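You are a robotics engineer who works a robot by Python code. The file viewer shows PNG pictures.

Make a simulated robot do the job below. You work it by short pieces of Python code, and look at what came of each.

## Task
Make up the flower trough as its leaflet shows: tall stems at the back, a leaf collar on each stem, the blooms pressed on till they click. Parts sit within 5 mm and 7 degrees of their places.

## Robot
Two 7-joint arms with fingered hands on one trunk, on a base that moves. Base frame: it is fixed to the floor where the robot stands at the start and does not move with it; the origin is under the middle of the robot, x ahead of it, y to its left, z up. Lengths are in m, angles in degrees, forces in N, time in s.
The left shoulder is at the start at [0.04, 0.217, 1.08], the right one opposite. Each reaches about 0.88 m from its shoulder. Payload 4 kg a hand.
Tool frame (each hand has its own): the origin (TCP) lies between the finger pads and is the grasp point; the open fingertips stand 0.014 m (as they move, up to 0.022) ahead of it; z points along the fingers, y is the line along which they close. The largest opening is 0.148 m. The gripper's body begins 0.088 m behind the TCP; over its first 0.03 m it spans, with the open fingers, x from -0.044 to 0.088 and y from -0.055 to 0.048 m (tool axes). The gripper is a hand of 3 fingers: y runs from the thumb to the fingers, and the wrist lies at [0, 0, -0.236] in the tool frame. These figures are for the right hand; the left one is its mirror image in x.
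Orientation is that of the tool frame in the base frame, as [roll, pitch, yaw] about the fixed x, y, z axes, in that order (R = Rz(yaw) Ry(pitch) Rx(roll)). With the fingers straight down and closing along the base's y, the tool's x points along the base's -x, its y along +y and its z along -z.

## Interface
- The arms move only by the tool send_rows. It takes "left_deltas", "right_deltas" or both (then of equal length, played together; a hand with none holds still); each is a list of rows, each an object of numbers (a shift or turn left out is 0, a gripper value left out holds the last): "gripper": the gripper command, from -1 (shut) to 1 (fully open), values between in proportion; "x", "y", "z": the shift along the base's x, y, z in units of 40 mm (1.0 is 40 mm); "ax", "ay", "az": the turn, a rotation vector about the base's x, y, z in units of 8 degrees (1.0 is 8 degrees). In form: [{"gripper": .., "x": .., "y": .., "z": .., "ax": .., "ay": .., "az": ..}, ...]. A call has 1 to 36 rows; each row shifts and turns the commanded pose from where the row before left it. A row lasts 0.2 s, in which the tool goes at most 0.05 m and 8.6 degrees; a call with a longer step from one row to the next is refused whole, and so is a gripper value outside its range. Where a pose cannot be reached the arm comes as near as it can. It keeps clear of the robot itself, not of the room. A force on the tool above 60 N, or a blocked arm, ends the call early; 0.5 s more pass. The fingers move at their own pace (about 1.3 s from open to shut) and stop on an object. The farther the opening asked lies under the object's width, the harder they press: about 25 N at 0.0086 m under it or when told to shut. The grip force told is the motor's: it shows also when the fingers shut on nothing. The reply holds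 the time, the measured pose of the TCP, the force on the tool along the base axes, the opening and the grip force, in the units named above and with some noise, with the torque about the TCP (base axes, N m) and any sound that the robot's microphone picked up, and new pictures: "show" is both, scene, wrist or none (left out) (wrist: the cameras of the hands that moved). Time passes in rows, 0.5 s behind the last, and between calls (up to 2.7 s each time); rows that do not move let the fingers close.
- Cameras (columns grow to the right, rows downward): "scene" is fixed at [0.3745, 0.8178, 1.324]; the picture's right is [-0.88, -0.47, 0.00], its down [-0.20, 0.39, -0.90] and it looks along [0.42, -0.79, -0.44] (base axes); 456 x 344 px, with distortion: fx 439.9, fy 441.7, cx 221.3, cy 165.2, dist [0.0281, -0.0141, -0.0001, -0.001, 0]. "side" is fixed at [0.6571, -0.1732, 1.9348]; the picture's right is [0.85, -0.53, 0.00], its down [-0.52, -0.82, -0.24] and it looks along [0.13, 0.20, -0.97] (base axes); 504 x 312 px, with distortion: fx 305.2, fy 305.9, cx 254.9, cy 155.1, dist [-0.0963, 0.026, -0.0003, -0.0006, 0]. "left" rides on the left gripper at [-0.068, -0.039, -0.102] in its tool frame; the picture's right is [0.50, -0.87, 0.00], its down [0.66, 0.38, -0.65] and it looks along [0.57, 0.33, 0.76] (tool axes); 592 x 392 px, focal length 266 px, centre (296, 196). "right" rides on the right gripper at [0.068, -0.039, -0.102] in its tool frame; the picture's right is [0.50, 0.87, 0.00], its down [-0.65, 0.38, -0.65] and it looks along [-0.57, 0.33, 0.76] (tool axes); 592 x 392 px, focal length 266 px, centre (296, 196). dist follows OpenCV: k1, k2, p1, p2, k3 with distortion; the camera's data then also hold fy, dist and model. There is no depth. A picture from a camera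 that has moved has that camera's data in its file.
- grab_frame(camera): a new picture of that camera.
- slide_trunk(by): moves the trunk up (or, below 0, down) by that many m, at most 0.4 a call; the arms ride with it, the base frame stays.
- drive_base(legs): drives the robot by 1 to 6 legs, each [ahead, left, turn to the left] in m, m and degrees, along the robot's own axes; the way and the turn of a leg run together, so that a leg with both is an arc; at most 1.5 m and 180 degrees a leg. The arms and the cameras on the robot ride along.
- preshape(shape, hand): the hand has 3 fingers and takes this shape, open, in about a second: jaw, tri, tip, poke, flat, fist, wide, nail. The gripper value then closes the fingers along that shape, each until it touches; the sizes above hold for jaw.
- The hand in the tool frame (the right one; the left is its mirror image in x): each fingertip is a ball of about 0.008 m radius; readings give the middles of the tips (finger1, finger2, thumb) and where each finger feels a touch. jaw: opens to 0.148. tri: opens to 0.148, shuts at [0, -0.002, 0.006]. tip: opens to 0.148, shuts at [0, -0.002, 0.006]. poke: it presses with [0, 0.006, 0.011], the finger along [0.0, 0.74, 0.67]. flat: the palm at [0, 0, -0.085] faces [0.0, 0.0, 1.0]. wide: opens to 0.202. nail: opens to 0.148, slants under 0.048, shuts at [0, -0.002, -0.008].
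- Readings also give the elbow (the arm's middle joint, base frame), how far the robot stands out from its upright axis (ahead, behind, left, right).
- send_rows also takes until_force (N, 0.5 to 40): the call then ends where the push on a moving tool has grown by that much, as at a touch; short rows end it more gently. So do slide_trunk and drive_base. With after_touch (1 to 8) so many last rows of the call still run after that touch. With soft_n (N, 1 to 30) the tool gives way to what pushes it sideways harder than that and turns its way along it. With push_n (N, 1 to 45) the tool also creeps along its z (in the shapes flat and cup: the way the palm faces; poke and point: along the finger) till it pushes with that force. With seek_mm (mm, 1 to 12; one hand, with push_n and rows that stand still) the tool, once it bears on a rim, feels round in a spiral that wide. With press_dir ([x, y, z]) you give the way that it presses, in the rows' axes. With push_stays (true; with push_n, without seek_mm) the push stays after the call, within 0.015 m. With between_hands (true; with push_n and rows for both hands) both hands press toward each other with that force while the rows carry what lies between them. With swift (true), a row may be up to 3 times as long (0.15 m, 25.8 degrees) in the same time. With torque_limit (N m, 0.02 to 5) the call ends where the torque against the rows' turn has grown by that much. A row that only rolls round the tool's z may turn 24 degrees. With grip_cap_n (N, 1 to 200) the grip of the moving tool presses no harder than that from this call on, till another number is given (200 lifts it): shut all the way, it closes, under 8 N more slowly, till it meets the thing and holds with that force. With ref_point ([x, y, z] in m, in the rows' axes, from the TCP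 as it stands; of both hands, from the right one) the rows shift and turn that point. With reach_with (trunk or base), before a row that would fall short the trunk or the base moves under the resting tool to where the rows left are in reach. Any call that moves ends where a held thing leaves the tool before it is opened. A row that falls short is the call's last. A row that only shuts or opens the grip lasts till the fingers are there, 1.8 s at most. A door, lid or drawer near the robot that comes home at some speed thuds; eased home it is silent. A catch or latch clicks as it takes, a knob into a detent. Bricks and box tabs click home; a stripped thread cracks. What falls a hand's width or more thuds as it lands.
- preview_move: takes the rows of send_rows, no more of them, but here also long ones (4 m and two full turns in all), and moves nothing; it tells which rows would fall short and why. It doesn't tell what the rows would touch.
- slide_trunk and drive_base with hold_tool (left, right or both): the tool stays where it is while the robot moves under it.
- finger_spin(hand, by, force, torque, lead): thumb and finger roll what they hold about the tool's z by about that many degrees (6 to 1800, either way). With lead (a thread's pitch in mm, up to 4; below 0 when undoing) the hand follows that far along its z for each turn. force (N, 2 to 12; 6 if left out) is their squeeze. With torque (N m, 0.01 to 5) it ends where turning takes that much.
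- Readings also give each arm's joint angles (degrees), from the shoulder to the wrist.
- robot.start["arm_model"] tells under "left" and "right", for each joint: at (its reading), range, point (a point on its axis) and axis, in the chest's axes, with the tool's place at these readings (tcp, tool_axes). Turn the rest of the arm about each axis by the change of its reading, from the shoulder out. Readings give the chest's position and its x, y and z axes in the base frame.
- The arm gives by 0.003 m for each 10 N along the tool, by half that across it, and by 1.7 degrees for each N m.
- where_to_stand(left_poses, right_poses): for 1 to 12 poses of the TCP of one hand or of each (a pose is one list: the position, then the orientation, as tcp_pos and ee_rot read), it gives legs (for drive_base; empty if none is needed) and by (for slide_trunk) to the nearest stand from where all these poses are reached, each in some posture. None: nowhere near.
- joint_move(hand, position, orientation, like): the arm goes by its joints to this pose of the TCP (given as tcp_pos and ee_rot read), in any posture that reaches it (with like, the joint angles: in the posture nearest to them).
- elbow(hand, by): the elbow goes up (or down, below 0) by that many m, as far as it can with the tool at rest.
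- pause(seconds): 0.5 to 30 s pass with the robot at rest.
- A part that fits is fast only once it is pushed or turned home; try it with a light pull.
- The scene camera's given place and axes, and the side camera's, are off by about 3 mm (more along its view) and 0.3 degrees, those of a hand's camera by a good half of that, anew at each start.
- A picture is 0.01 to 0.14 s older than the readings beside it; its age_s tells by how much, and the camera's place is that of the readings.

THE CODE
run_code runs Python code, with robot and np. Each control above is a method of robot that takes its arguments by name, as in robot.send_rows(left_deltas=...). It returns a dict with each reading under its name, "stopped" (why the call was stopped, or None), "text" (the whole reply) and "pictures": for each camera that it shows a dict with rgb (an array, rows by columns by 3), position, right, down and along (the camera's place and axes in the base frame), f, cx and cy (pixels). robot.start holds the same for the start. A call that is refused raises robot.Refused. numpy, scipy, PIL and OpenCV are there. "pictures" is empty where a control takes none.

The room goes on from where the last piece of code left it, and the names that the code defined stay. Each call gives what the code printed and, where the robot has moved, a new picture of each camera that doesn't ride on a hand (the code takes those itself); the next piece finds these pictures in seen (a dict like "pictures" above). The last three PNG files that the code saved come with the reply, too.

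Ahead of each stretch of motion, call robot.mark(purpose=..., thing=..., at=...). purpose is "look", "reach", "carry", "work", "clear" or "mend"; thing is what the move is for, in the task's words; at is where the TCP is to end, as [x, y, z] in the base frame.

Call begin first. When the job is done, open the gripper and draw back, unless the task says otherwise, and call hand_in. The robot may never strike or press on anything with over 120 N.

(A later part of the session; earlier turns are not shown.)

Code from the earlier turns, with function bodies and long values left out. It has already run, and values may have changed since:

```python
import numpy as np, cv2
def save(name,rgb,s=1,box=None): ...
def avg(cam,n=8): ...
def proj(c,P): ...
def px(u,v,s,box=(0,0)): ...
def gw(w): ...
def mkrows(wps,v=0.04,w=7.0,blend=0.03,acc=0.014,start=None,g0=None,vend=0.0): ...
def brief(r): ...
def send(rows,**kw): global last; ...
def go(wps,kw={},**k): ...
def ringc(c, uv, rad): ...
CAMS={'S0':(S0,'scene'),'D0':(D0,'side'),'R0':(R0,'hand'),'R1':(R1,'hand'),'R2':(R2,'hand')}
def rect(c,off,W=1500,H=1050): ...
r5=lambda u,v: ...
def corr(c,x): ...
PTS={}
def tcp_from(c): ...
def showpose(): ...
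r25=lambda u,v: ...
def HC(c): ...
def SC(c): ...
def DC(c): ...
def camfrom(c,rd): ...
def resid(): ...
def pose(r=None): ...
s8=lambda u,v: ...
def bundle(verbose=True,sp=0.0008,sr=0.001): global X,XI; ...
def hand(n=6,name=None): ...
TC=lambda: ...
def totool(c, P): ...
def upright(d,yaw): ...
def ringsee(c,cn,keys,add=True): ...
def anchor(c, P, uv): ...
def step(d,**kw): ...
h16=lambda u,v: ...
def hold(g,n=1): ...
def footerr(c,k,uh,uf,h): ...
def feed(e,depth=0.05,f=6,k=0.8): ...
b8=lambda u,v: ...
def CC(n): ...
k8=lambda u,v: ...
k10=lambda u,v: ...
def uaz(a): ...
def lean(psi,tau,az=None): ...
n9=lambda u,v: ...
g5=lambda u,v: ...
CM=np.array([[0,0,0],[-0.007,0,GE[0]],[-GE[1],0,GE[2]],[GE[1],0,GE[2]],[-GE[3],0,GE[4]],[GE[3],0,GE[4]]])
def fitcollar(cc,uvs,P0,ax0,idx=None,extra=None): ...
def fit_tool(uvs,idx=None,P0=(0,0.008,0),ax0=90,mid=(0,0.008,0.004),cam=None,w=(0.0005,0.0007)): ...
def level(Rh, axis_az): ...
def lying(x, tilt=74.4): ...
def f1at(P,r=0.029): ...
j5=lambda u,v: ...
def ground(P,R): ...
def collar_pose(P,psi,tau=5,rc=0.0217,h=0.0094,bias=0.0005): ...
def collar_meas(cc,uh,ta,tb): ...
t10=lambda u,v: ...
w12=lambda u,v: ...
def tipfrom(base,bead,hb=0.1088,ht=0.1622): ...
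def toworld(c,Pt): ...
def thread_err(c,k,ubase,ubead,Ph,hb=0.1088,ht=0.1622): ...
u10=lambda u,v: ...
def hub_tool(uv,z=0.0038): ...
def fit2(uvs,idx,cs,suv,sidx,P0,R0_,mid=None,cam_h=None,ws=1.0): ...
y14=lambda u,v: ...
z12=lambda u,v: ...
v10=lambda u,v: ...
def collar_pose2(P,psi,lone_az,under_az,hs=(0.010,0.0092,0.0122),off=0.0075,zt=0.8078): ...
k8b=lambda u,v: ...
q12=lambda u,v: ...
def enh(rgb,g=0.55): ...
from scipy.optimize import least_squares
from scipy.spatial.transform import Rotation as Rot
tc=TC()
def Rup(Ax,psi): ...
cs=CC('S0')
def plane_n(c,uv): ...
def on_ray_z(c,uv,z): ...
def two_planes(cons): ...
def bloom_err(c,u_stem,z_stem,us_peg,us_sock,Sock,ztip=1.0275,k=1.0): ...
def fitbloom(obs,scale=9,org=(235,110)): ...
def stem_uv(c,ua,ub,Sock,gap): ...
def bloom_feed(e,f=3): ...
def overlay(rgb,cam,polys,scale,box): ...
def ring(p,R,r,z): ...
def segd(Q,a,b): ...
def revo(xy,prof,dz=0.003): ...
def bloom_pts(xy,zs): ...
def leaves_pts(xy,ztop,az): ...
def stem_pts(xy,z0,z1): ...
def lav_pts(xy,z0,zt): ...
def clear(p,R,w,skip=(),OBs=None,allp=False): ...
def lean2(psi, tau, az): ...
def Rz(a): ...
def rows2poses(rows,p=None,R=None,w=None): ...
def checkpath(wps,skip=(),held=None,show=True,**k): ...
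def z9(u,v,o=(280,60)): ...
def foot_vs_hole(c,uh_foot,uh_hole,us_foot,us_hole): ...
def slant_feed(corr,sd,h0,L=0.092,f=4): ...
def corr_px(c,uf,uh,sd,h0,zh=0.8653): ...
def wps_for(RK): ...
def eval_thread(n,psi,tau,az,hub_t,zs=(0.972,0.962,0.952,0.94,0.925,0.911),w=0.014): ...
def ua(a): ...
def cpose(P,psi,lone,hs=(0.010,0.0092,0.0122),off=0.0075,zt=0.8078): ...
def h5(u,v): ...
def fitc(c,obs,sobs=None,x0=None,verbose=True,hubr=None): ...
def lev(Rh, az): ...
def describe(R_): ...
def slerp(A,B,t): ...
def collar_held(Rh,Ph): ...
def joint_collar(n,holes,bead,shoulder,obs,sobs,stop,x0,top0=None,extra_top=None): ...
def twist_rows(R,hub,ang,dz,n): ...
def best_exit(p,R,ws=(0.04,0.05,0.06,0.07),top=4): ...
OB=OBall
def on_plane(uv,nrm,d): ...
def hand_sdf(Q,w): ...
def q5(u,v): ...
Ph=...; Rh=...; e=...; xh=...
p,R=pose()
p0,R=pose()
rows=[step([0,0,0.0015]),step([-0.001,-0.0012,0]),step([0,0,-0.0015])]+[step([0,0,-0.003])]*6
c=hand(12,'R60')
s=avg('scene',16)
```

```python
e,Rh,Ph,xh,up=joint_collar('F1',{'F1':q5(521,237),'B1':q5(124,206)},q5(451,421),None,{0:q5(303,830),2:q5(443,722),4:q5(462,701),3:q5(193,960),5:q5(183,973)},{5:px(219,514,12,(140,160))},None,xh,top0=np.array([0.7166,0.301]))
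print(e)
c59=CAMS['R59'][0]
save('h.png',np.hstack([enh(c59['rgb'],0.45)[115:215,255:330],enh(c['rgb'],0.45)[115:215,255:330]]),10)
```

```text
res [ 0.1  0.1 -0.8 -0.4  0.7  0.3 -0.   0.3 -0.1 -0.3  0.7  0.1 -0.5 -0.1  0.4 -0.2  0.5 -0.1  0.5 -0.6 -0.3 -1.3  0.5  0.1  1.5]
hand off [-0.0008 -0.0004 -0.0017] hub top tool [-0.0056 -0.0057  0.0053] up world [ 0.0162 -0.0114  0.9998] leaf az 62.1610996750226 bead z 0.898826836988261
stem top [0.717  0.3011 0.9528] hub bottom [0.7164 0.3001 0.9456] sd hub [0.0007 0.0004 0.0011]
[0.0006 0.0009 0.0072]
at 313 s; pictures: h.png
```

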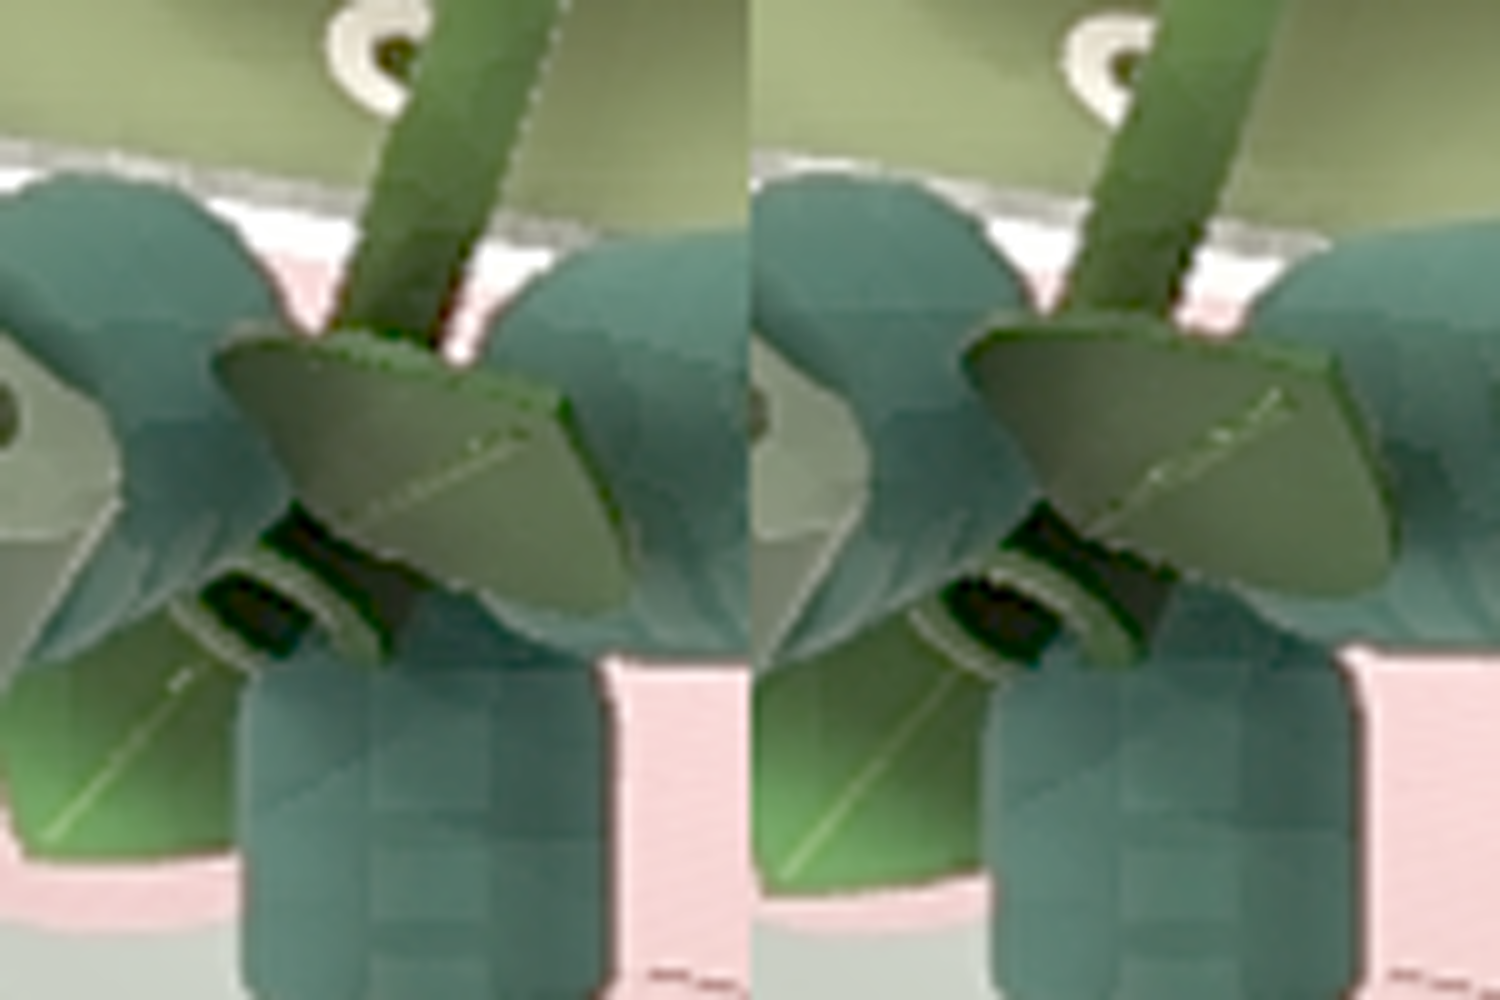

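```python
p0,R=pose()
rows=[step([0,0,0.0015]),step([0.0006,0.0009,0]),step([0,0,-0.0015])]+[step([0,0,-0.003])]*6
r=send(rows,until_force=2)
print(pose()[0]-p0)
c=hand(12,'R61'); s=avg('scene',16)
save('h.png',enh(c['rgb'],0.5),5,(220,10,420,230))
save('s.png',enh(s['rgb'],0.6),12,(140,160,215,255))
```

```text
t 314.2 | tcp_pos [0.709, 0.2971, 0.9607] | ee_rot [-177.2, 28.7, -119.5] | ft_force [0.2, 0.7, 2.0] | moment [-0.02, -0.03, 0.02] | width 0.014 | grip_force 5.6 | joint angles [81.4, 49.1, -85.2, 119.5, -155.3, 101.4, 130.0]
   >> stopped in row 6 (right hand): the force on the tool changed by as much as was asked; the commanded pose now lies on the row's line, as far along as the tool got ['right_touch: [[0.0048, 0.0021, -0.002], [-0.0074, 0.0013, 0.0048], [-0.0027, -0.0098, 0.0061]]', "right joints allow a turn about the tool's z of: [50.0, -340.0]", "stopped in row 6 (right hand): the force on the tool changed by as much as was asked; the commanded pose now lies on the row's line, as far along as the tool got"]
[ 0.0004  0.0002 -0.0003]
at 314 s; pictures: scene, side, h.png, s.png
```

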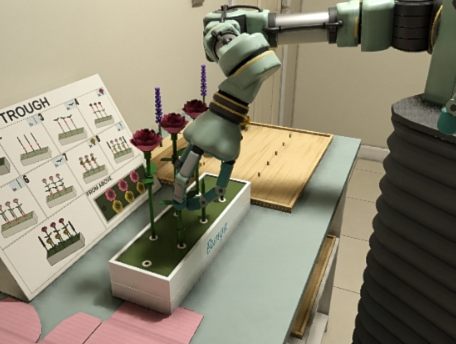

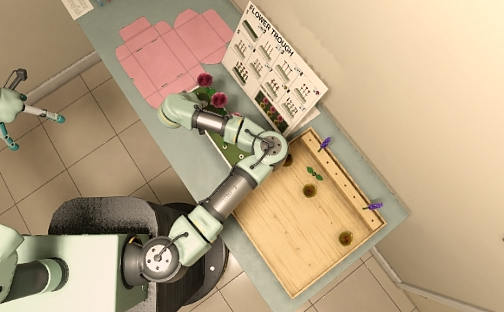

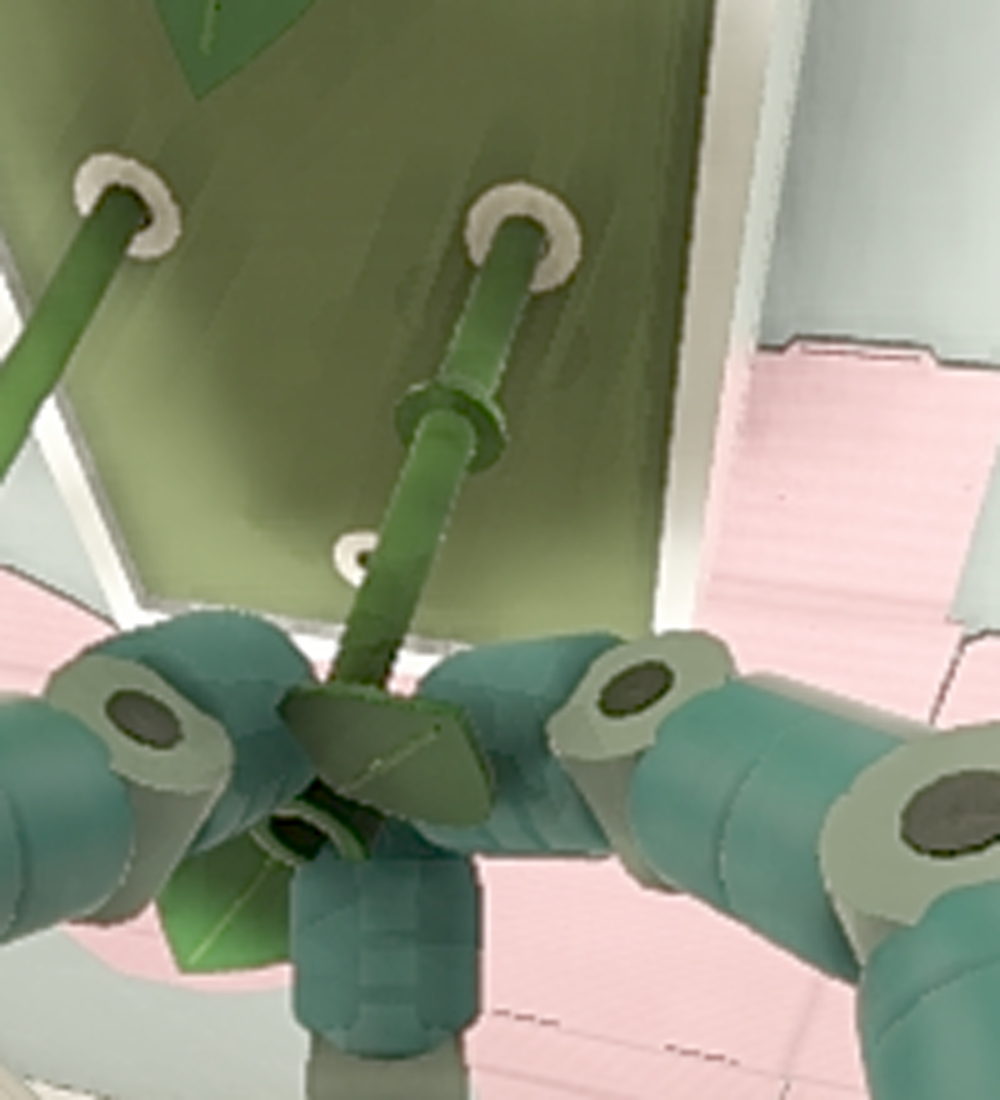

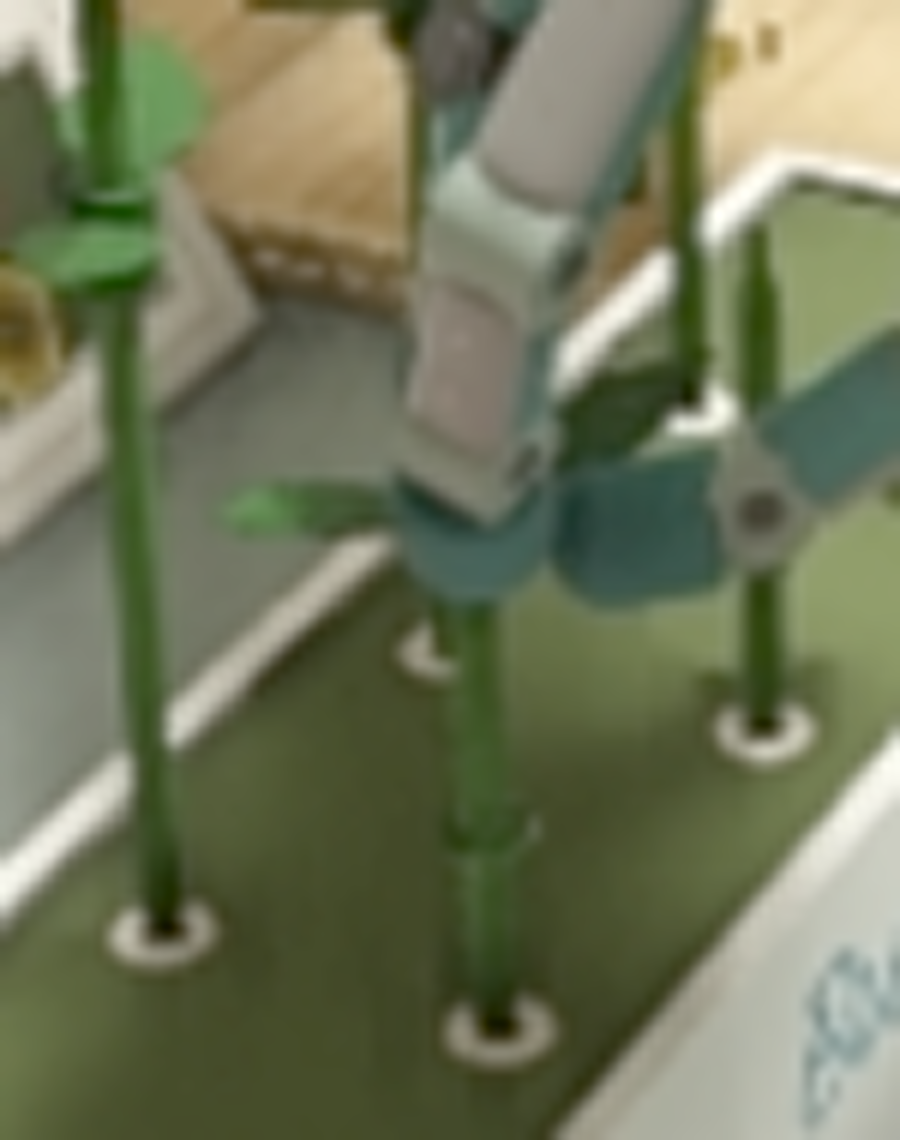

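```python
c=hand(48,'R61')
im=c['rgb'][155:195,262:307].astype(float)
im=np.clip(255*(im/110)**0.55,0,255).astype(np.uint8)
save('h.png',im,24)
im=CAMS['R52'][0]['rgb'][165:205,262:307].astype(float)
im=np.clip(255*(im/110)**0.55,0,255).astype(np.uint8)
save('h0.png',im,24)
```

```text
at 314 s; pictures: h.png, h0.png
```

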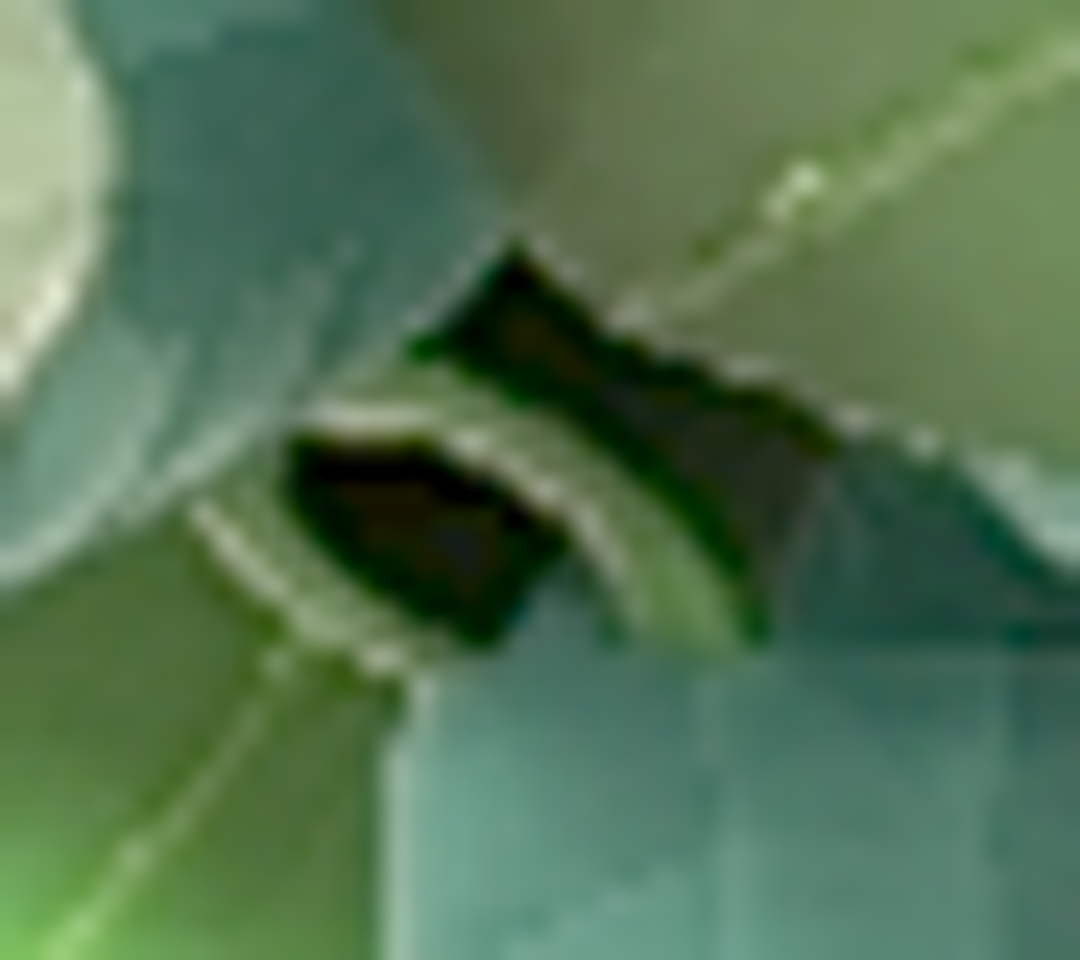

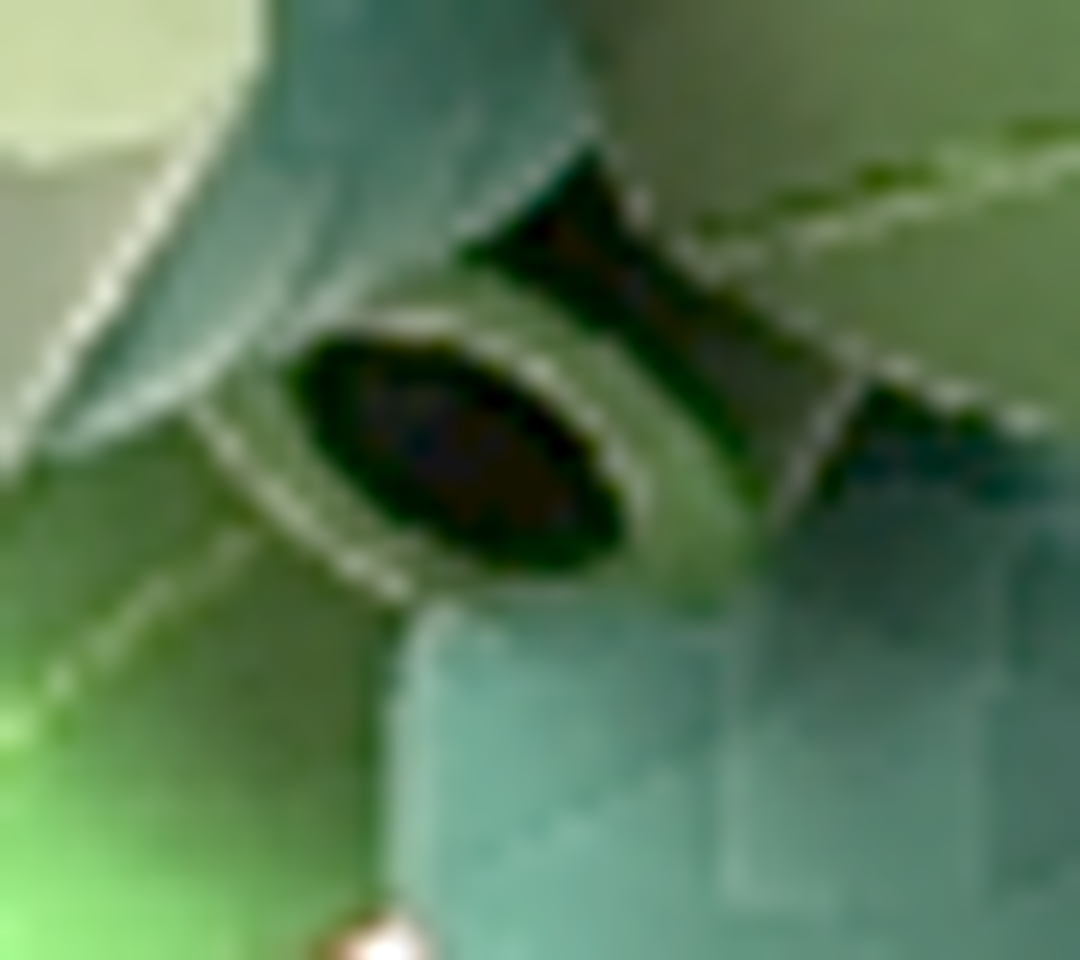

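```python
def ring_res(Rm,P,pts,rad):
    o=np.array(tc['position']); n=Rm[:,2]; out=[]
    a=np.linspace(0,2*np.pi,240); E=proj(tc,P+(np.c_[rad*np.cos(a),rad*np.sin(a),0*a])@Rm.T)
    for uv in pts:
        uv=np.ravel(uv); d=E-uv; i=np.argmin((d**2).sum(1)); t=E[(i+1)%239]-E[(i-1)%239]; t/=np.linalg.norm(t)
        out.append(d[i,0]*t[1]-d[i,1]*t[0])
    return out
def joint2(n,holes,stem_uvs,obs,sobs,inner,outer,stop,x0,top0=None,verbose=True):
    p,R=pose(); B=np.array(PTS[n]); zt=0.9528
    def parts(x): return p+x[6:9],Rot.from_rotvec(x[:3]).as_matrix(),x[3:6],np.array([x[9],x[10],zt])
    def res(x):
        pp,Rm,P,T=parts(x); Q=CM@Rm.T+P; out=[]
        tl=lambda W:(np.asarray(W)-pp)@R
        for i,uv in obs.items(): out+=list((np.ravel(proj(tc,Q[i]))-np.ravel(uv))/0.7)
        for i,uv in sobs.items(): out+=list((np.ravel(proj(cs,pp+R@Q[i]))-np.ravel(uv))/0.5)
        out+=list(np.array(ring_res(Rm,P,inner,0.00385))/0.4)+list(np.array(ring_res(Rm,P,outer,0.0065))/0.4)
        for k,uv in holes.items(): out+=list((np.ravel(proj(tc,tl(PTS[k])))-np.ravel(uv))/0.5)
        at=lambda z:B+(T-B)*(z-B[2])/(zt-B[2])
        for z,uv in stem_uvs:
            if z is None:
                a,b=proj(tc,np.array([tl(at(0.90)),tl(at(0.945))])); t=(b-a)/np.linalg.norm(b-a); d=np.ravel(uv)-a; out.append((d[0]*t[1]-d[1]*t[0])/0.4)
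            else: out+=list((np.ravel(proj(tc,tl(at(z))))-np.ravel(uv))/0.7)
        for z,u in (stop or []): out.append((np.ravel(proj(cs,at(z)))[0]-u)/0.25)
        out+=list(x[6:9]/0.0013)
        out+=list((T[:2]-B[:2])/0.002)
        out.append(((P-0.006*Rm[:,2])[2]-0.007)/0.003)
        return np.array(out)
    s_=least_squares(res,np.r_[x0,0,0,0,B[:2]],x_scale=[1,1,1]+[.01]*8,diff_step=None)
    pp,Rm,P,T=parts(s_.x); up=R@Rm[:,2]; bot=pp+R@P-0.012*up
    if verbose:
        print('res',np.round(s_.fun,1)); print('hand off',s_.x[6:9],'hub top tool',P,'up world',up,'tilt',np.degrees(np.arccos(up[2])),'leaf az',np.degrees(np.arctan2(*(R@Rm[:,0])[1::-1])))
        print('stem top',T,'hub top',pp+R@P,'hub bottom',bot)
    return T-bot,Rm,P,s_.x[:6],up
def z24(l,o=(262,155)): return [px(u,v,24,o) for u,v in l]
inner=z24([(288,445),(330,428),(420,430),(500,472),(570,528),(625,610),(300,510),(370,590),(450,645)])
outer=z24([(187,512),(250,592),(330,652),(400,690),(420,355),(500,385),(600,450),(690,540),(755,640)])
e,Rh,Ph,xh,up=joint2('F1',{'F1':q5(523,237),'B1':q5(126,206)},[(0.8987,q5(452,423)),(None,q5(364,670))],{2:q5(440,727),4:q5(458,706),3:q5(191,960),5:q5(180,972)},{5:px(217,514,12,(140,160))},inner,outer,[(0.925,np.ravel(px(481,680,12,(140,160)))[0])],xh)
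print(e)
```

```text
res [-0.7  0.1  0.6  0.6 -0.6  1.6 -0.5  1.4  0.5 -0.4  0.6 -0.1  0.4 -0.4 -0.7  0.4 -0.7 -0.3  0.8  1.   1.5  1.4  1.2  0.7  0.9  0.4 -0.1  1.7 -0.1  0.   0.  -0.2  0.7 -0.   0.1  0.1 -0.5 -0.  -1.6  0.5  0.4  0.8]
hand off [-0.0007 -0.     -0.002 ] hub top tool [-0.0057 -0.0056  0.0042] up world [ 0.1134 -0.0628  0.9916] tilt 7.448136578472382 leaf az 62.081545902519686
stem top [0.7173 0.3018 0.9528] hub top [0.7167 0.3002 0.958 ] hub bottom [0.7154 0.301  0.9461]
[0.0019 0.0009 0.0067]
at 314 s; pictures: none, as the robot has not moved
```

```python
p0,R=pose()
v=np.cross(up,[0,0,1.]); rv=v/np.linalg.norm(v)*np.arccos(up[2])
bot=R@(Ph-0.012*Rh[:,2]); Q=Rot.from_rotvec(rv).as_matrix()
d=bot-Q@bot+np.array([e[0]-0.0003,e[1]-0.0003,0])
robot.mark(purpose='mend',thing='leaf collar',at=(p0+d+[0,0,0.004]).tolist())
rr=np.degrees(rv)/8
rows=[step([0,0,0.003])]+[dict(step(d/2+[0,0,0.0005]),ax=rr[0]/2,ay=rr[1]/2,az=rr[2]/2)]*2
print(clear(p0+d,Q@R,0.014,skip=('stemF1',)), robot.preview_move(right_deltas=rows)['text'][:60])
r=send(rows)
c=hand(32,'R62'); s=avg('scene',24)
save('h.png',enh(c['rgb'],0.5),5,(220,10,420,230))
im=np.clip(255*(c['rgb'][155:195,262:307].astype(float)/110)**0.55,0,255).astype(np.uint8)
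save('h2.png',im,24)
save('s.png',enh(s['rgb'],0.6),12,(140,160,215,255))
```

```text
(28.5, 'leafB1', 'th') every row is in reach
right fingertips at the last pose, as 
t 315.3 | tcp_pos [0.7108, 0.2986, 0.9637] | ee_rot [-168.5, 28.4, -115.2] | ft_force [0.8, -0.6, 0.2] | moment [-0.02, 0.0, -0.01] | width 0.0139 | grip_force 5.8 | joint angles [85.6, 44.8, -92.1, 119.0, -160.5, 107.8, 129.2]
   >> None ['right_touch: [[0.0052, 0.0013, -0.0011], [-0.0068, 0.0014, 0.0056], [-0.0018, -0.0093, 0.0063]]', "right joints allow a turn about the tool's z of: [50.0, -340.0]"]
at 315 s; pictures: scene, side, h.png, h2.png, s.png
```

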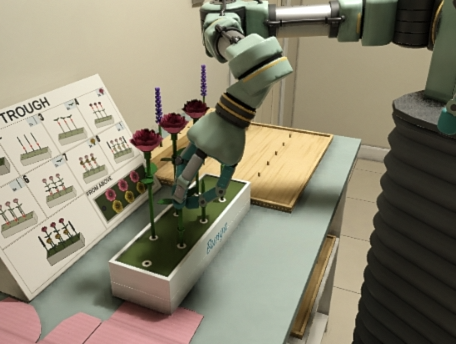

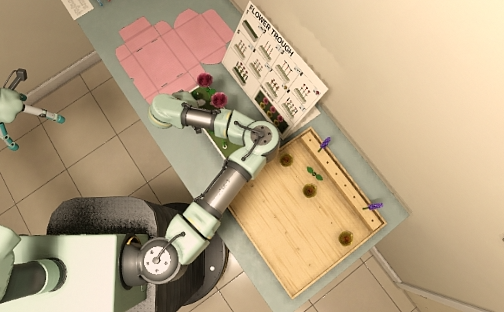

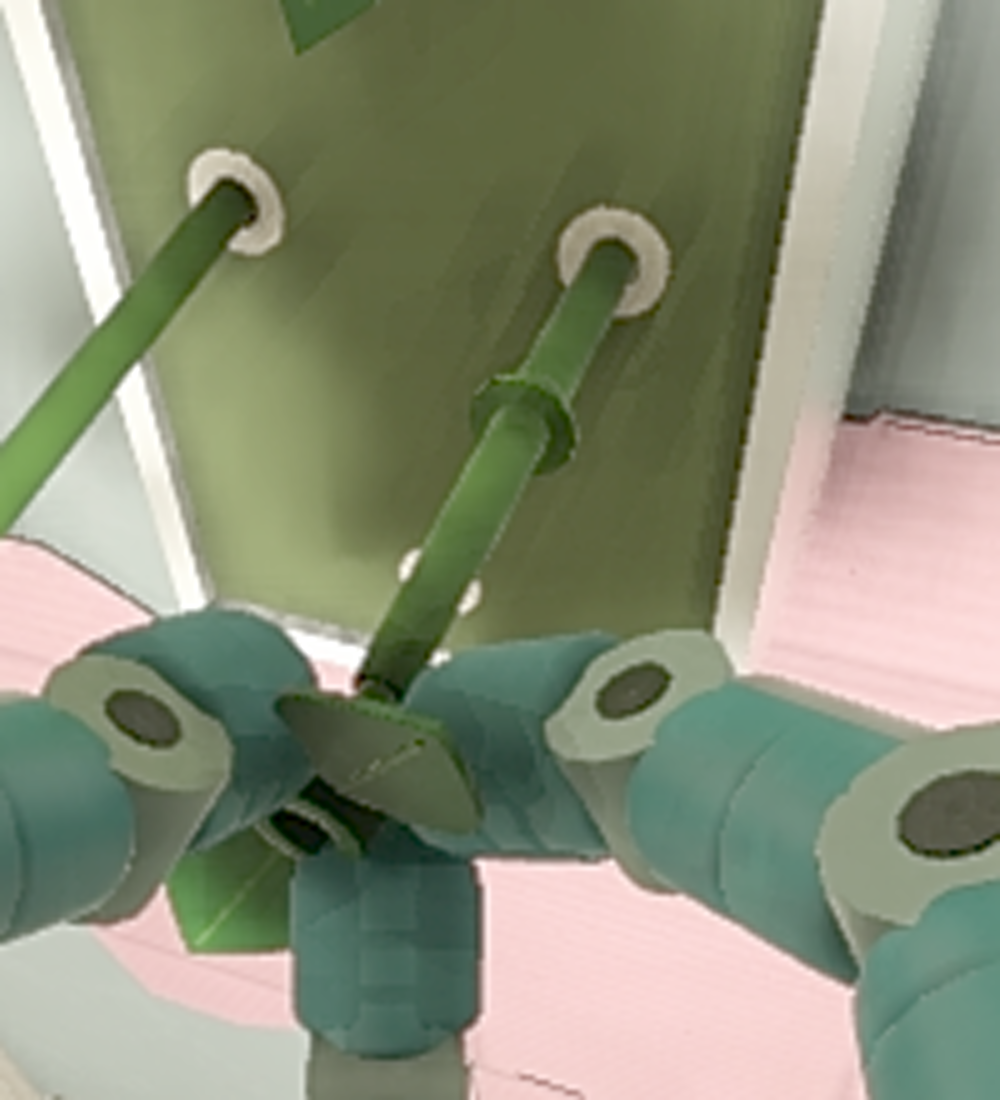

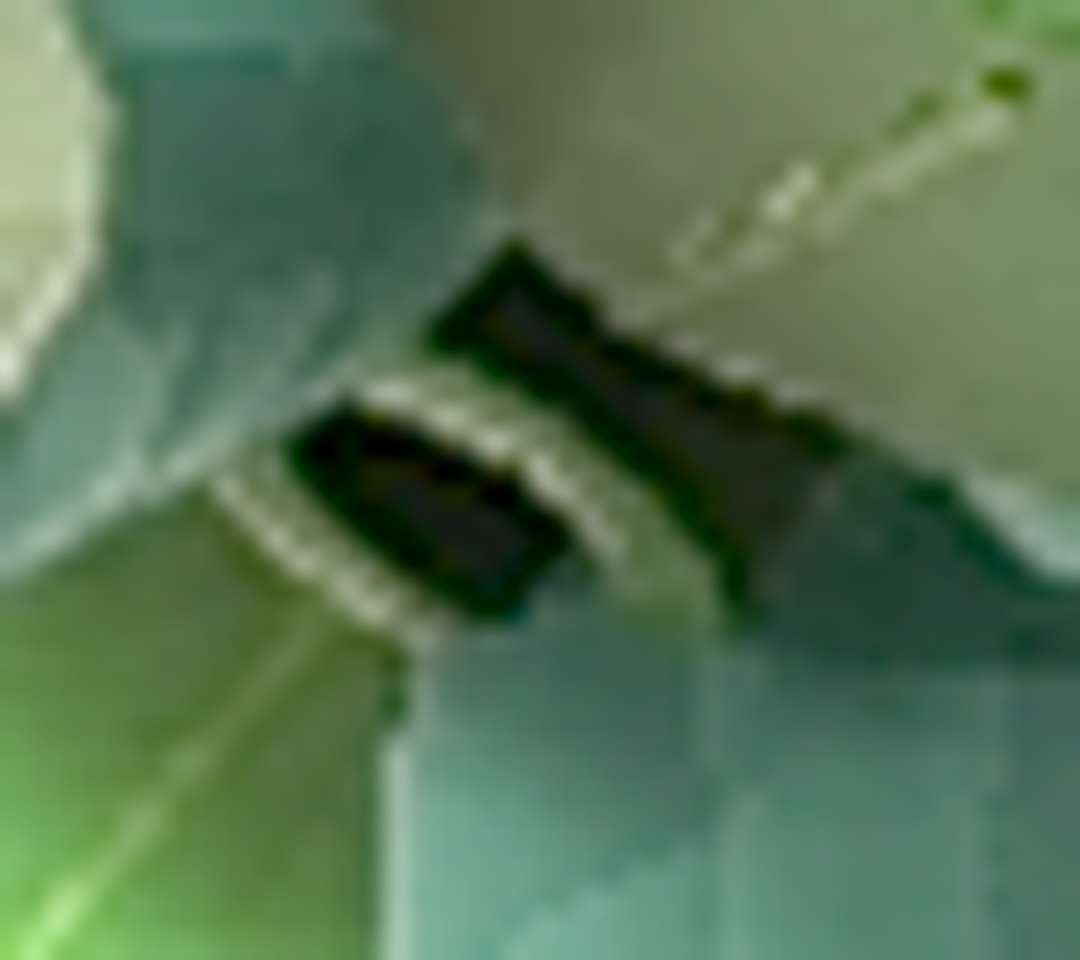

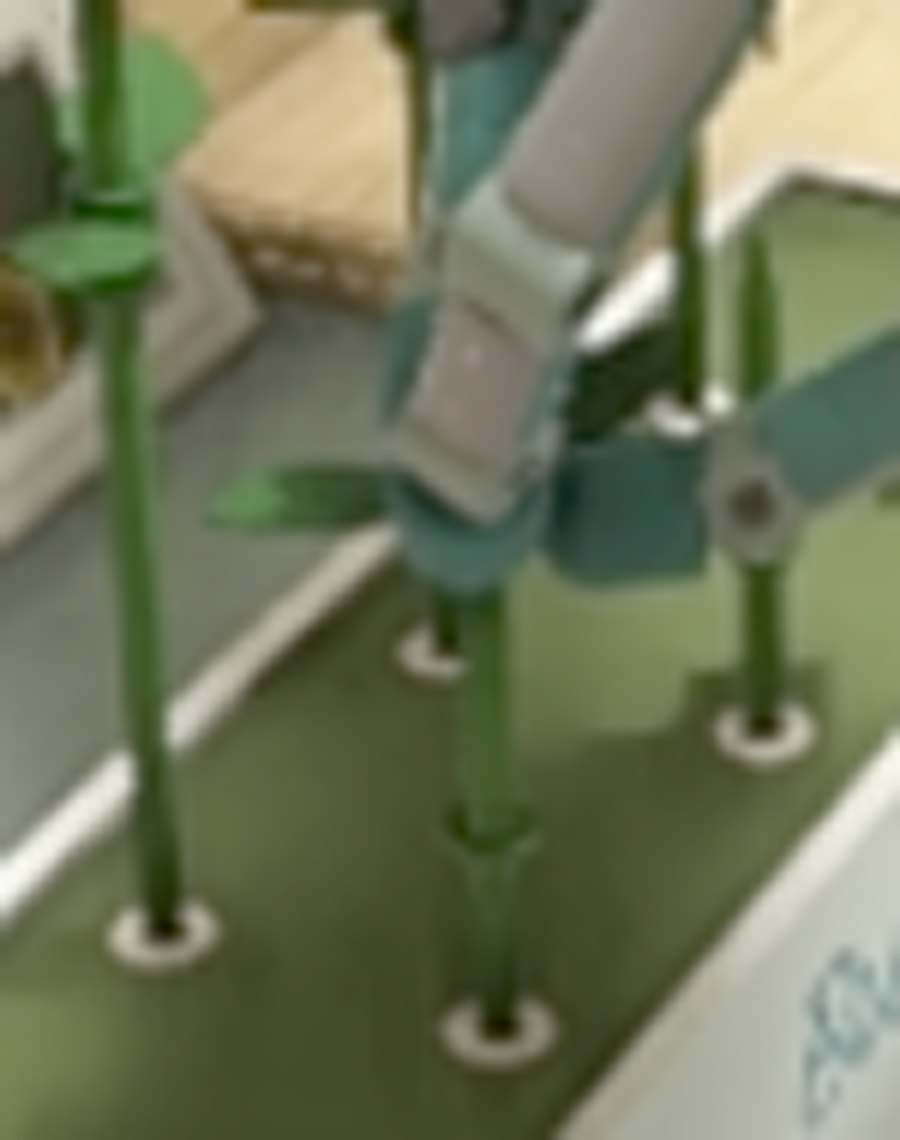

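```python
inner=z24([(290,445),(345,402),(420,415),(500,460),(570,525),(620,590),(330,520),(400,580),(480,622)])
outer=z24([(205,480),(280,560),(360,620),(425,655),(430,345),(520,390),(620,470),(700,560),(735,620)])
e,Rh,Ph,xh,up=joint2('F1',{'F1':q5(614,262),'B1':q5(236,202)},[(0.8987,q5(525,422)),(0.9442,q5(379,692))],{2:q5(422,745),4:q5(440,724),3:q5(198,943),5:q5(188,952)},{5:px(202,515,12,(140,160))},inner,outer,[(0.925,np.ravel(px(486,680,12,(140,160)))[0])],xh)
print(e)
p,R=pose()
def overlay_collar(c,Rh,Ph,box,scale):
    a=np.linspace(0,2*np.pi,60); polys=[]
    for rad,z,col in ((0.00385,0,(255,0,0)),(0.0065,0,(255,255,0)),(0.00385,-0.012,(255,0,255))):
        polys.append((Ph+np.c_[rad*np.cos(a),rad*np.sin(a),z+0*a]@Rh.T,col))
    return overlay(enh(c['rgb'],0.45),tc,polys,scale,box)
save('h.png',overlay_collar(c,Rh,Ph,(255,125,325,200),14))
```

```text
res [-0.3 -0.5  0.3  0.9 -0.4  1.  -0.3  1.2  0.3 -0.4 -0.1  0.   0.2 -0.4 -1.   0.5 -0.   0.2  0.4  0.9  0.8  0.7  0.5  0.9  0.9  0.2  0.1  0.9  0.2  0.   0.1 -0.1  0.6 -0.3 -0.4  0.4  0.3 -1.6  0.1 -0.8  0.3 -0.3  1.1]
hand off [-0.0021  0.0002 -0.0011] hub top tool [-0.006  -0.0055  0.0054] up world [0.058  0.0423 0.9974] tilt 4.11645980765862 leaf az 62.347251506144715
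stem top [0.7169 0.3003 0.9528] hub top [0.7176 0.3026 0.9618] hub bottom [0.7169 0.3021 0.9498]
[ 0.     -0.0018  0.003 ]
at 315 s; pictures: h.png
```

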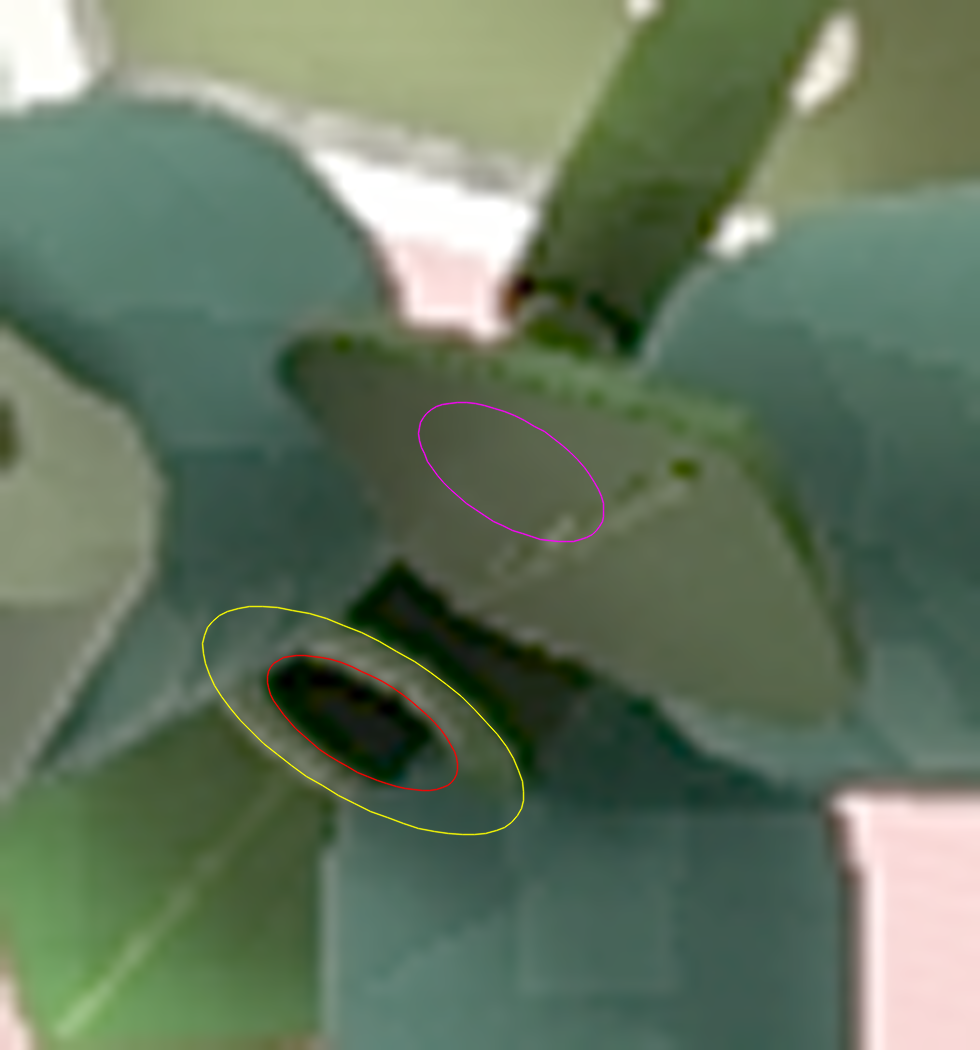

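```python
p0,R=pose()
robot.mark(purpose='work',thing='leaf collar',at=(p0+[0.0,-0.0015,-0.05]).tolist())
rows=[step([0.0,-0.0015,0]),step([0,0,-0.0015]),step([0,0,-0.002])]+[step([0,0,-0.003])]*6
r=send(rows,until_force=2.5)
print(pose()[0]-p0)
c=hand(12,'R63'); s=avg('scene',16)
save('h.png',enh(c['rgb'],0.5),5,(220,10,420,230))
save('s.png',enh(s['rgb'],0.6),12,(140,160,215,255))
```

```text
t 317.7 | tcp_pos [0.7098, 0.2973, 0.9408] | ee_rot [-168.5, 28.4, -115.2] | ft_force [0.2, 0.8, 0.0] | moment [0.01, 0.01, 0.02] | width 0.0139 | grip_force 6.2 | joint angles [85.7, 44.7, -96.1, 118.7, -160.5, 103.8, 133.1]
   >> None ['right_touch: [[0.0048, 0.0005, -0.0029], [-0.0071, 0.001, 0.0049], [-0.0026, -0.0097, 0.0062]]', "right joints allow a turn about the tool's z of: [40.0, -340.0]"]
[-0.001  -0.0013 -0.0229]
at 318 s; pictures: scene, side, h.png, s.png
```

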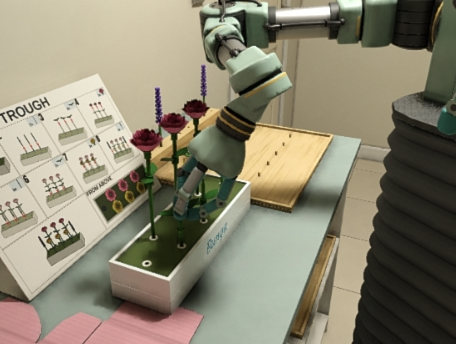

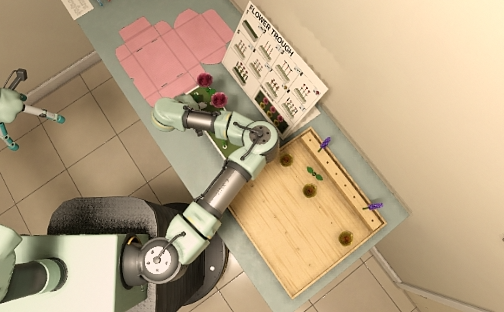

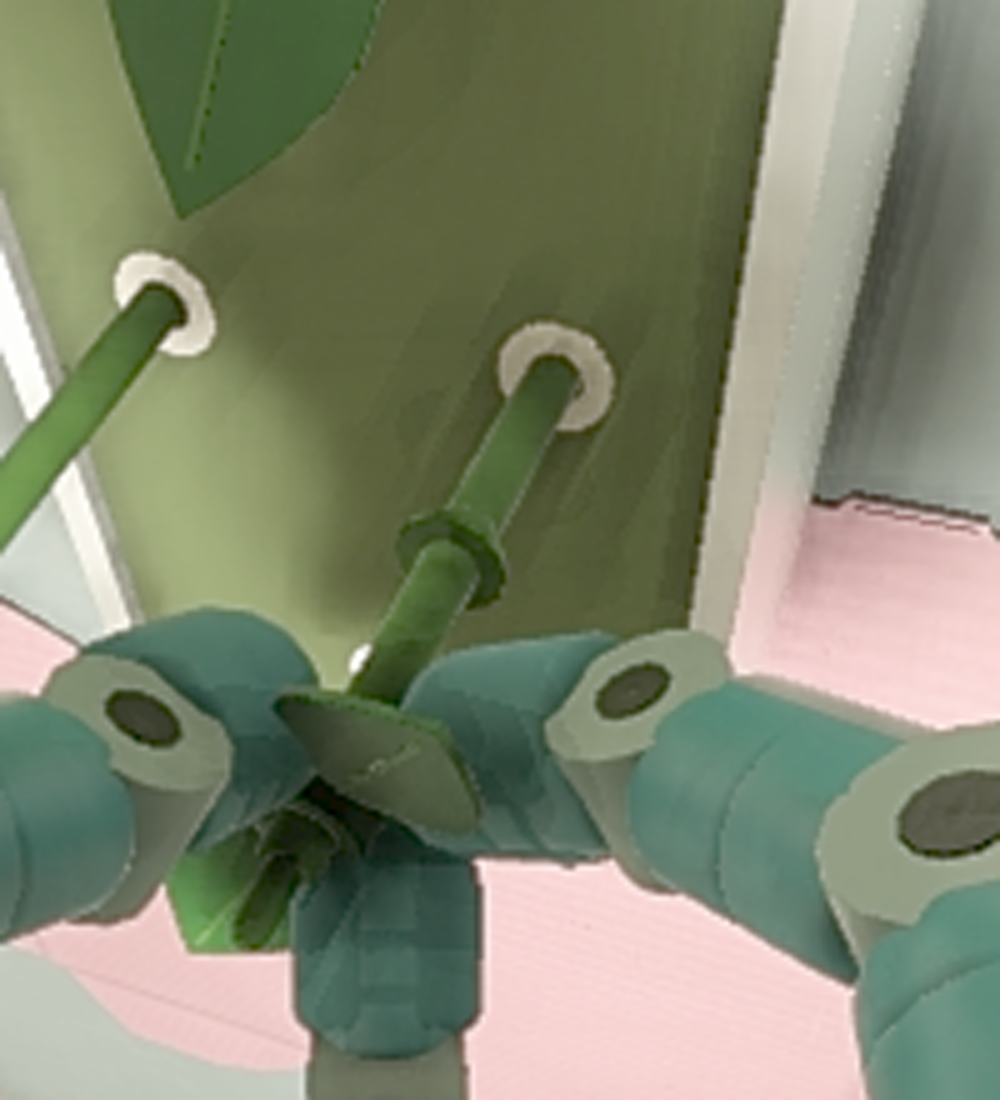

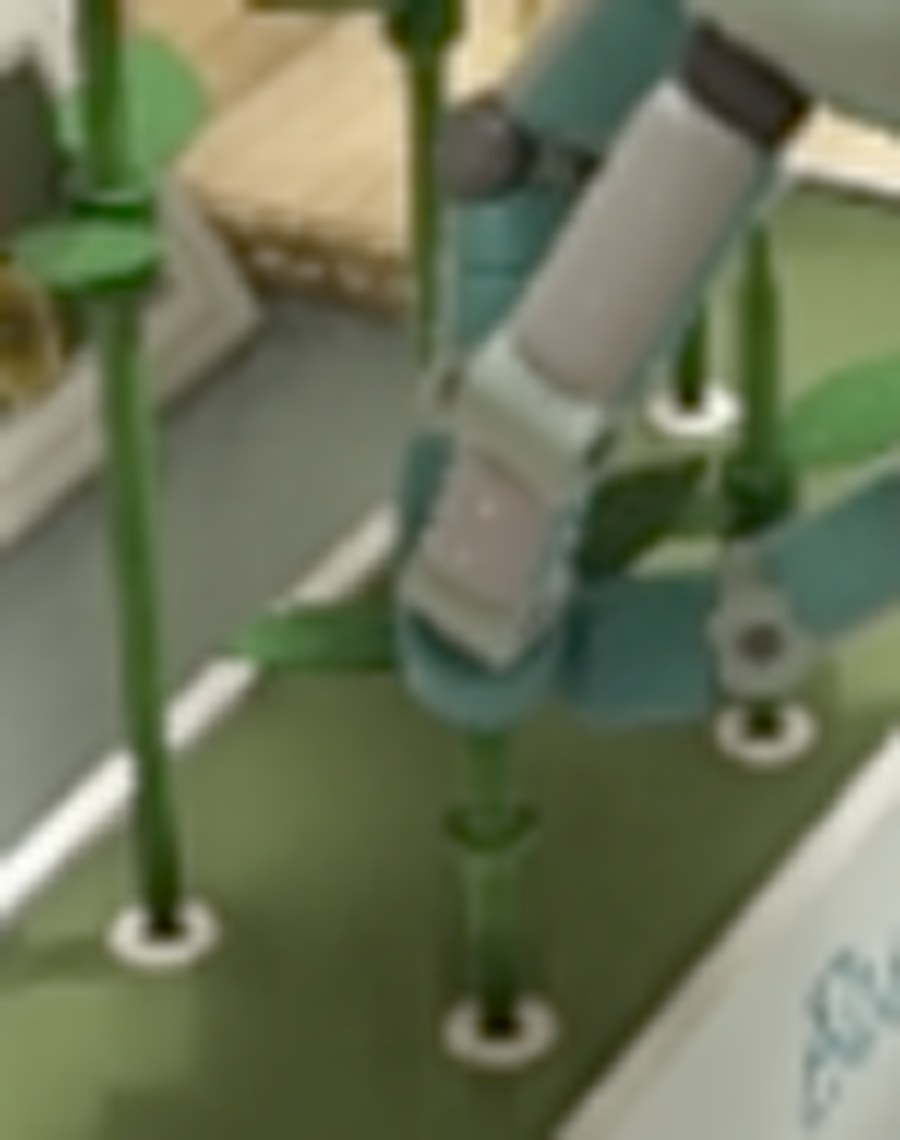

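```python
import inspect
names=['save','enh','avg','hand','proj','ray','onz','on_ray_z','tri','px','h5','q5','z24','overlay','tc','pose','gw','down','lean2','Rz','ua','Rup','slerp','describe','mkrows','go','send','step','hold','feed','rows2poses','checkpath','clear','bloom_pts','leaves_pts','stem_pts','lav_pts','collar_held','best_exit','twist_rows','fitbloom','bloom_err','stem_uv','bloom_feed','foot_vs_hole','corr_px','slant_feed','cpose','collar_meas','fitc','lev','joint_collar','joint2']
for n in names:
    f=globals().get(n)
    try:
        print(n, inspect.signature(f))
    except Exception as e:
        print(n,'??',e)
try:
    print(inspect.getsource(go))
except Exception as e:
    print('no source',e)
print(list(OB.keys()))
print(pose())
print(Rh,Ph)
```

```text
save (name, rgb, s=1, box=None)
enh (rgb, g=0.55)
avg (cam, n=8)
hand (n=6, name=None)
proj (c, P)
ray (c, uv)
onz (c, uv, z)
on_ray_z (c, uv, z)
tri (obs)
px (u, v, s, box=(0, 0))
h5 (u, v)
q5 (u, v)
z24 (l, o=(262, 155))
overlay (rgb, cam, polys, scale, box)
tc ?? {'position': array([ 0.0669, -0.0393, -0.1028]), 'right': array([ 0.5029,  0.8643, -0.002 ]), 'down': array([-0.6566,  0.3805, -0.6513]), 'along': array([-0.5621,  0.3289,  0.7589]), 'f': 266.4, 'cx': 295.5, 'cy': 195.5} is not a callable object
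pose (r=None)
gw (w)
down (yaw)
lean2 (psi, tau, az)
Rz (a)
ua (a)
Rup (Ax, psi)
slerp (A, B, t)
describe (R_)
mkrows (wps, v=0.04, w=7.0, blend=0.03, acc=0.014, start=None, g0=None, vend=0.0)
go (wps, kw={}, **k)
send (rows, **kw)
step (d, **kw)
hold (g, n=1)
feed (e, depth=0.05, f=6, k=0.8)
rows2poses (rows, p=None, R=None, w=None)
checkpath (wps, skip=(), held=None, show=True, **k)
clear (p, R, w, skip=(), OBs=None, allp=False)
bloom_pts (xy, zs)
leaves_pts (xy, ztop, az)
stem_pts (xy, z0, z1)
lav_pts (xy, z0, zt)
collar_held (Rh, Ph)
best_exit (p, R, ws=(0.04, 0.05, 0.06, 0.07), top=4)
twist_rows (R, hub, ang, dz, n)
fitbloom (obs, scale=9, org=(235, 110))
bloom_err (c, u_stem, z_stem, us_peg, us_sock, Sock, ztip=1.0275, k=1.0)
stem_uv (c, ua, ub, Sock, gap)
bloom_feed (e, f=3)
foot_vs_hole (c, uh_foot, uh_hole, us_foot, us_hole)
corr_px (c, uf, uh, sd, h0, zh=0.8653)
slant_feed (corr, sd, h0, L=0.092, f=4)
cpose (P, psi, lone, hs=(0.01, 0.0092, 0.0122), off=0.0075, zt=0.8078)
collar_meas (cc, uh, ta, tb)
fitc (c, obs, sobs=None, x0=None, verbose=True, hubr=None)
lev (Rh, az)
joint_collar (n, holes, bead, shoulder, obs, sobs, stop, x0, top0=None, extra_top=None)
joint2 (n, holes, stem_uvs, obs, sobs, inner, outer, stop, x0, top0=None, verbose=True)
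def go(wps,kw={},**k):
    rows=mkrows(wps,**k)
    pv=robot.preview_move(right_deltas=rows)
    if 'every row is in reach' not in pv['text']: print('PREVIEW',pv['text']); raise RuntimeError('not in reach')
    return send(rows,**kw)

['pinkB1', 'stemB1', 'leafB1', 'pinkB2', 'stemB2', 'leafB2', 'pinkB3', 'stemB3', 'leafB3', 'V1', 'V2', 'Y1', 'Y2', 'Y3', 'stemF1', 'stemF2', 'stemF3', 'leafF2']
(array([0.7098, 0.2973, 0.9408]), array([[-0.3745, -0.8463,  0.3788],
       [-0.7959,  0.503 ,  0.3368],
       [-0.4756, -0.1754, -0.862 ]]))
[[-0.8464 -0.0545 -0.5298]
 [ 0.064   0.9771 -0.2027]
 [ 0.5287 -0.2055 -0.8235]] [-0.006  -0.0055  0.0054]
at 318 s; pictures: none, as the robot has not moved
```

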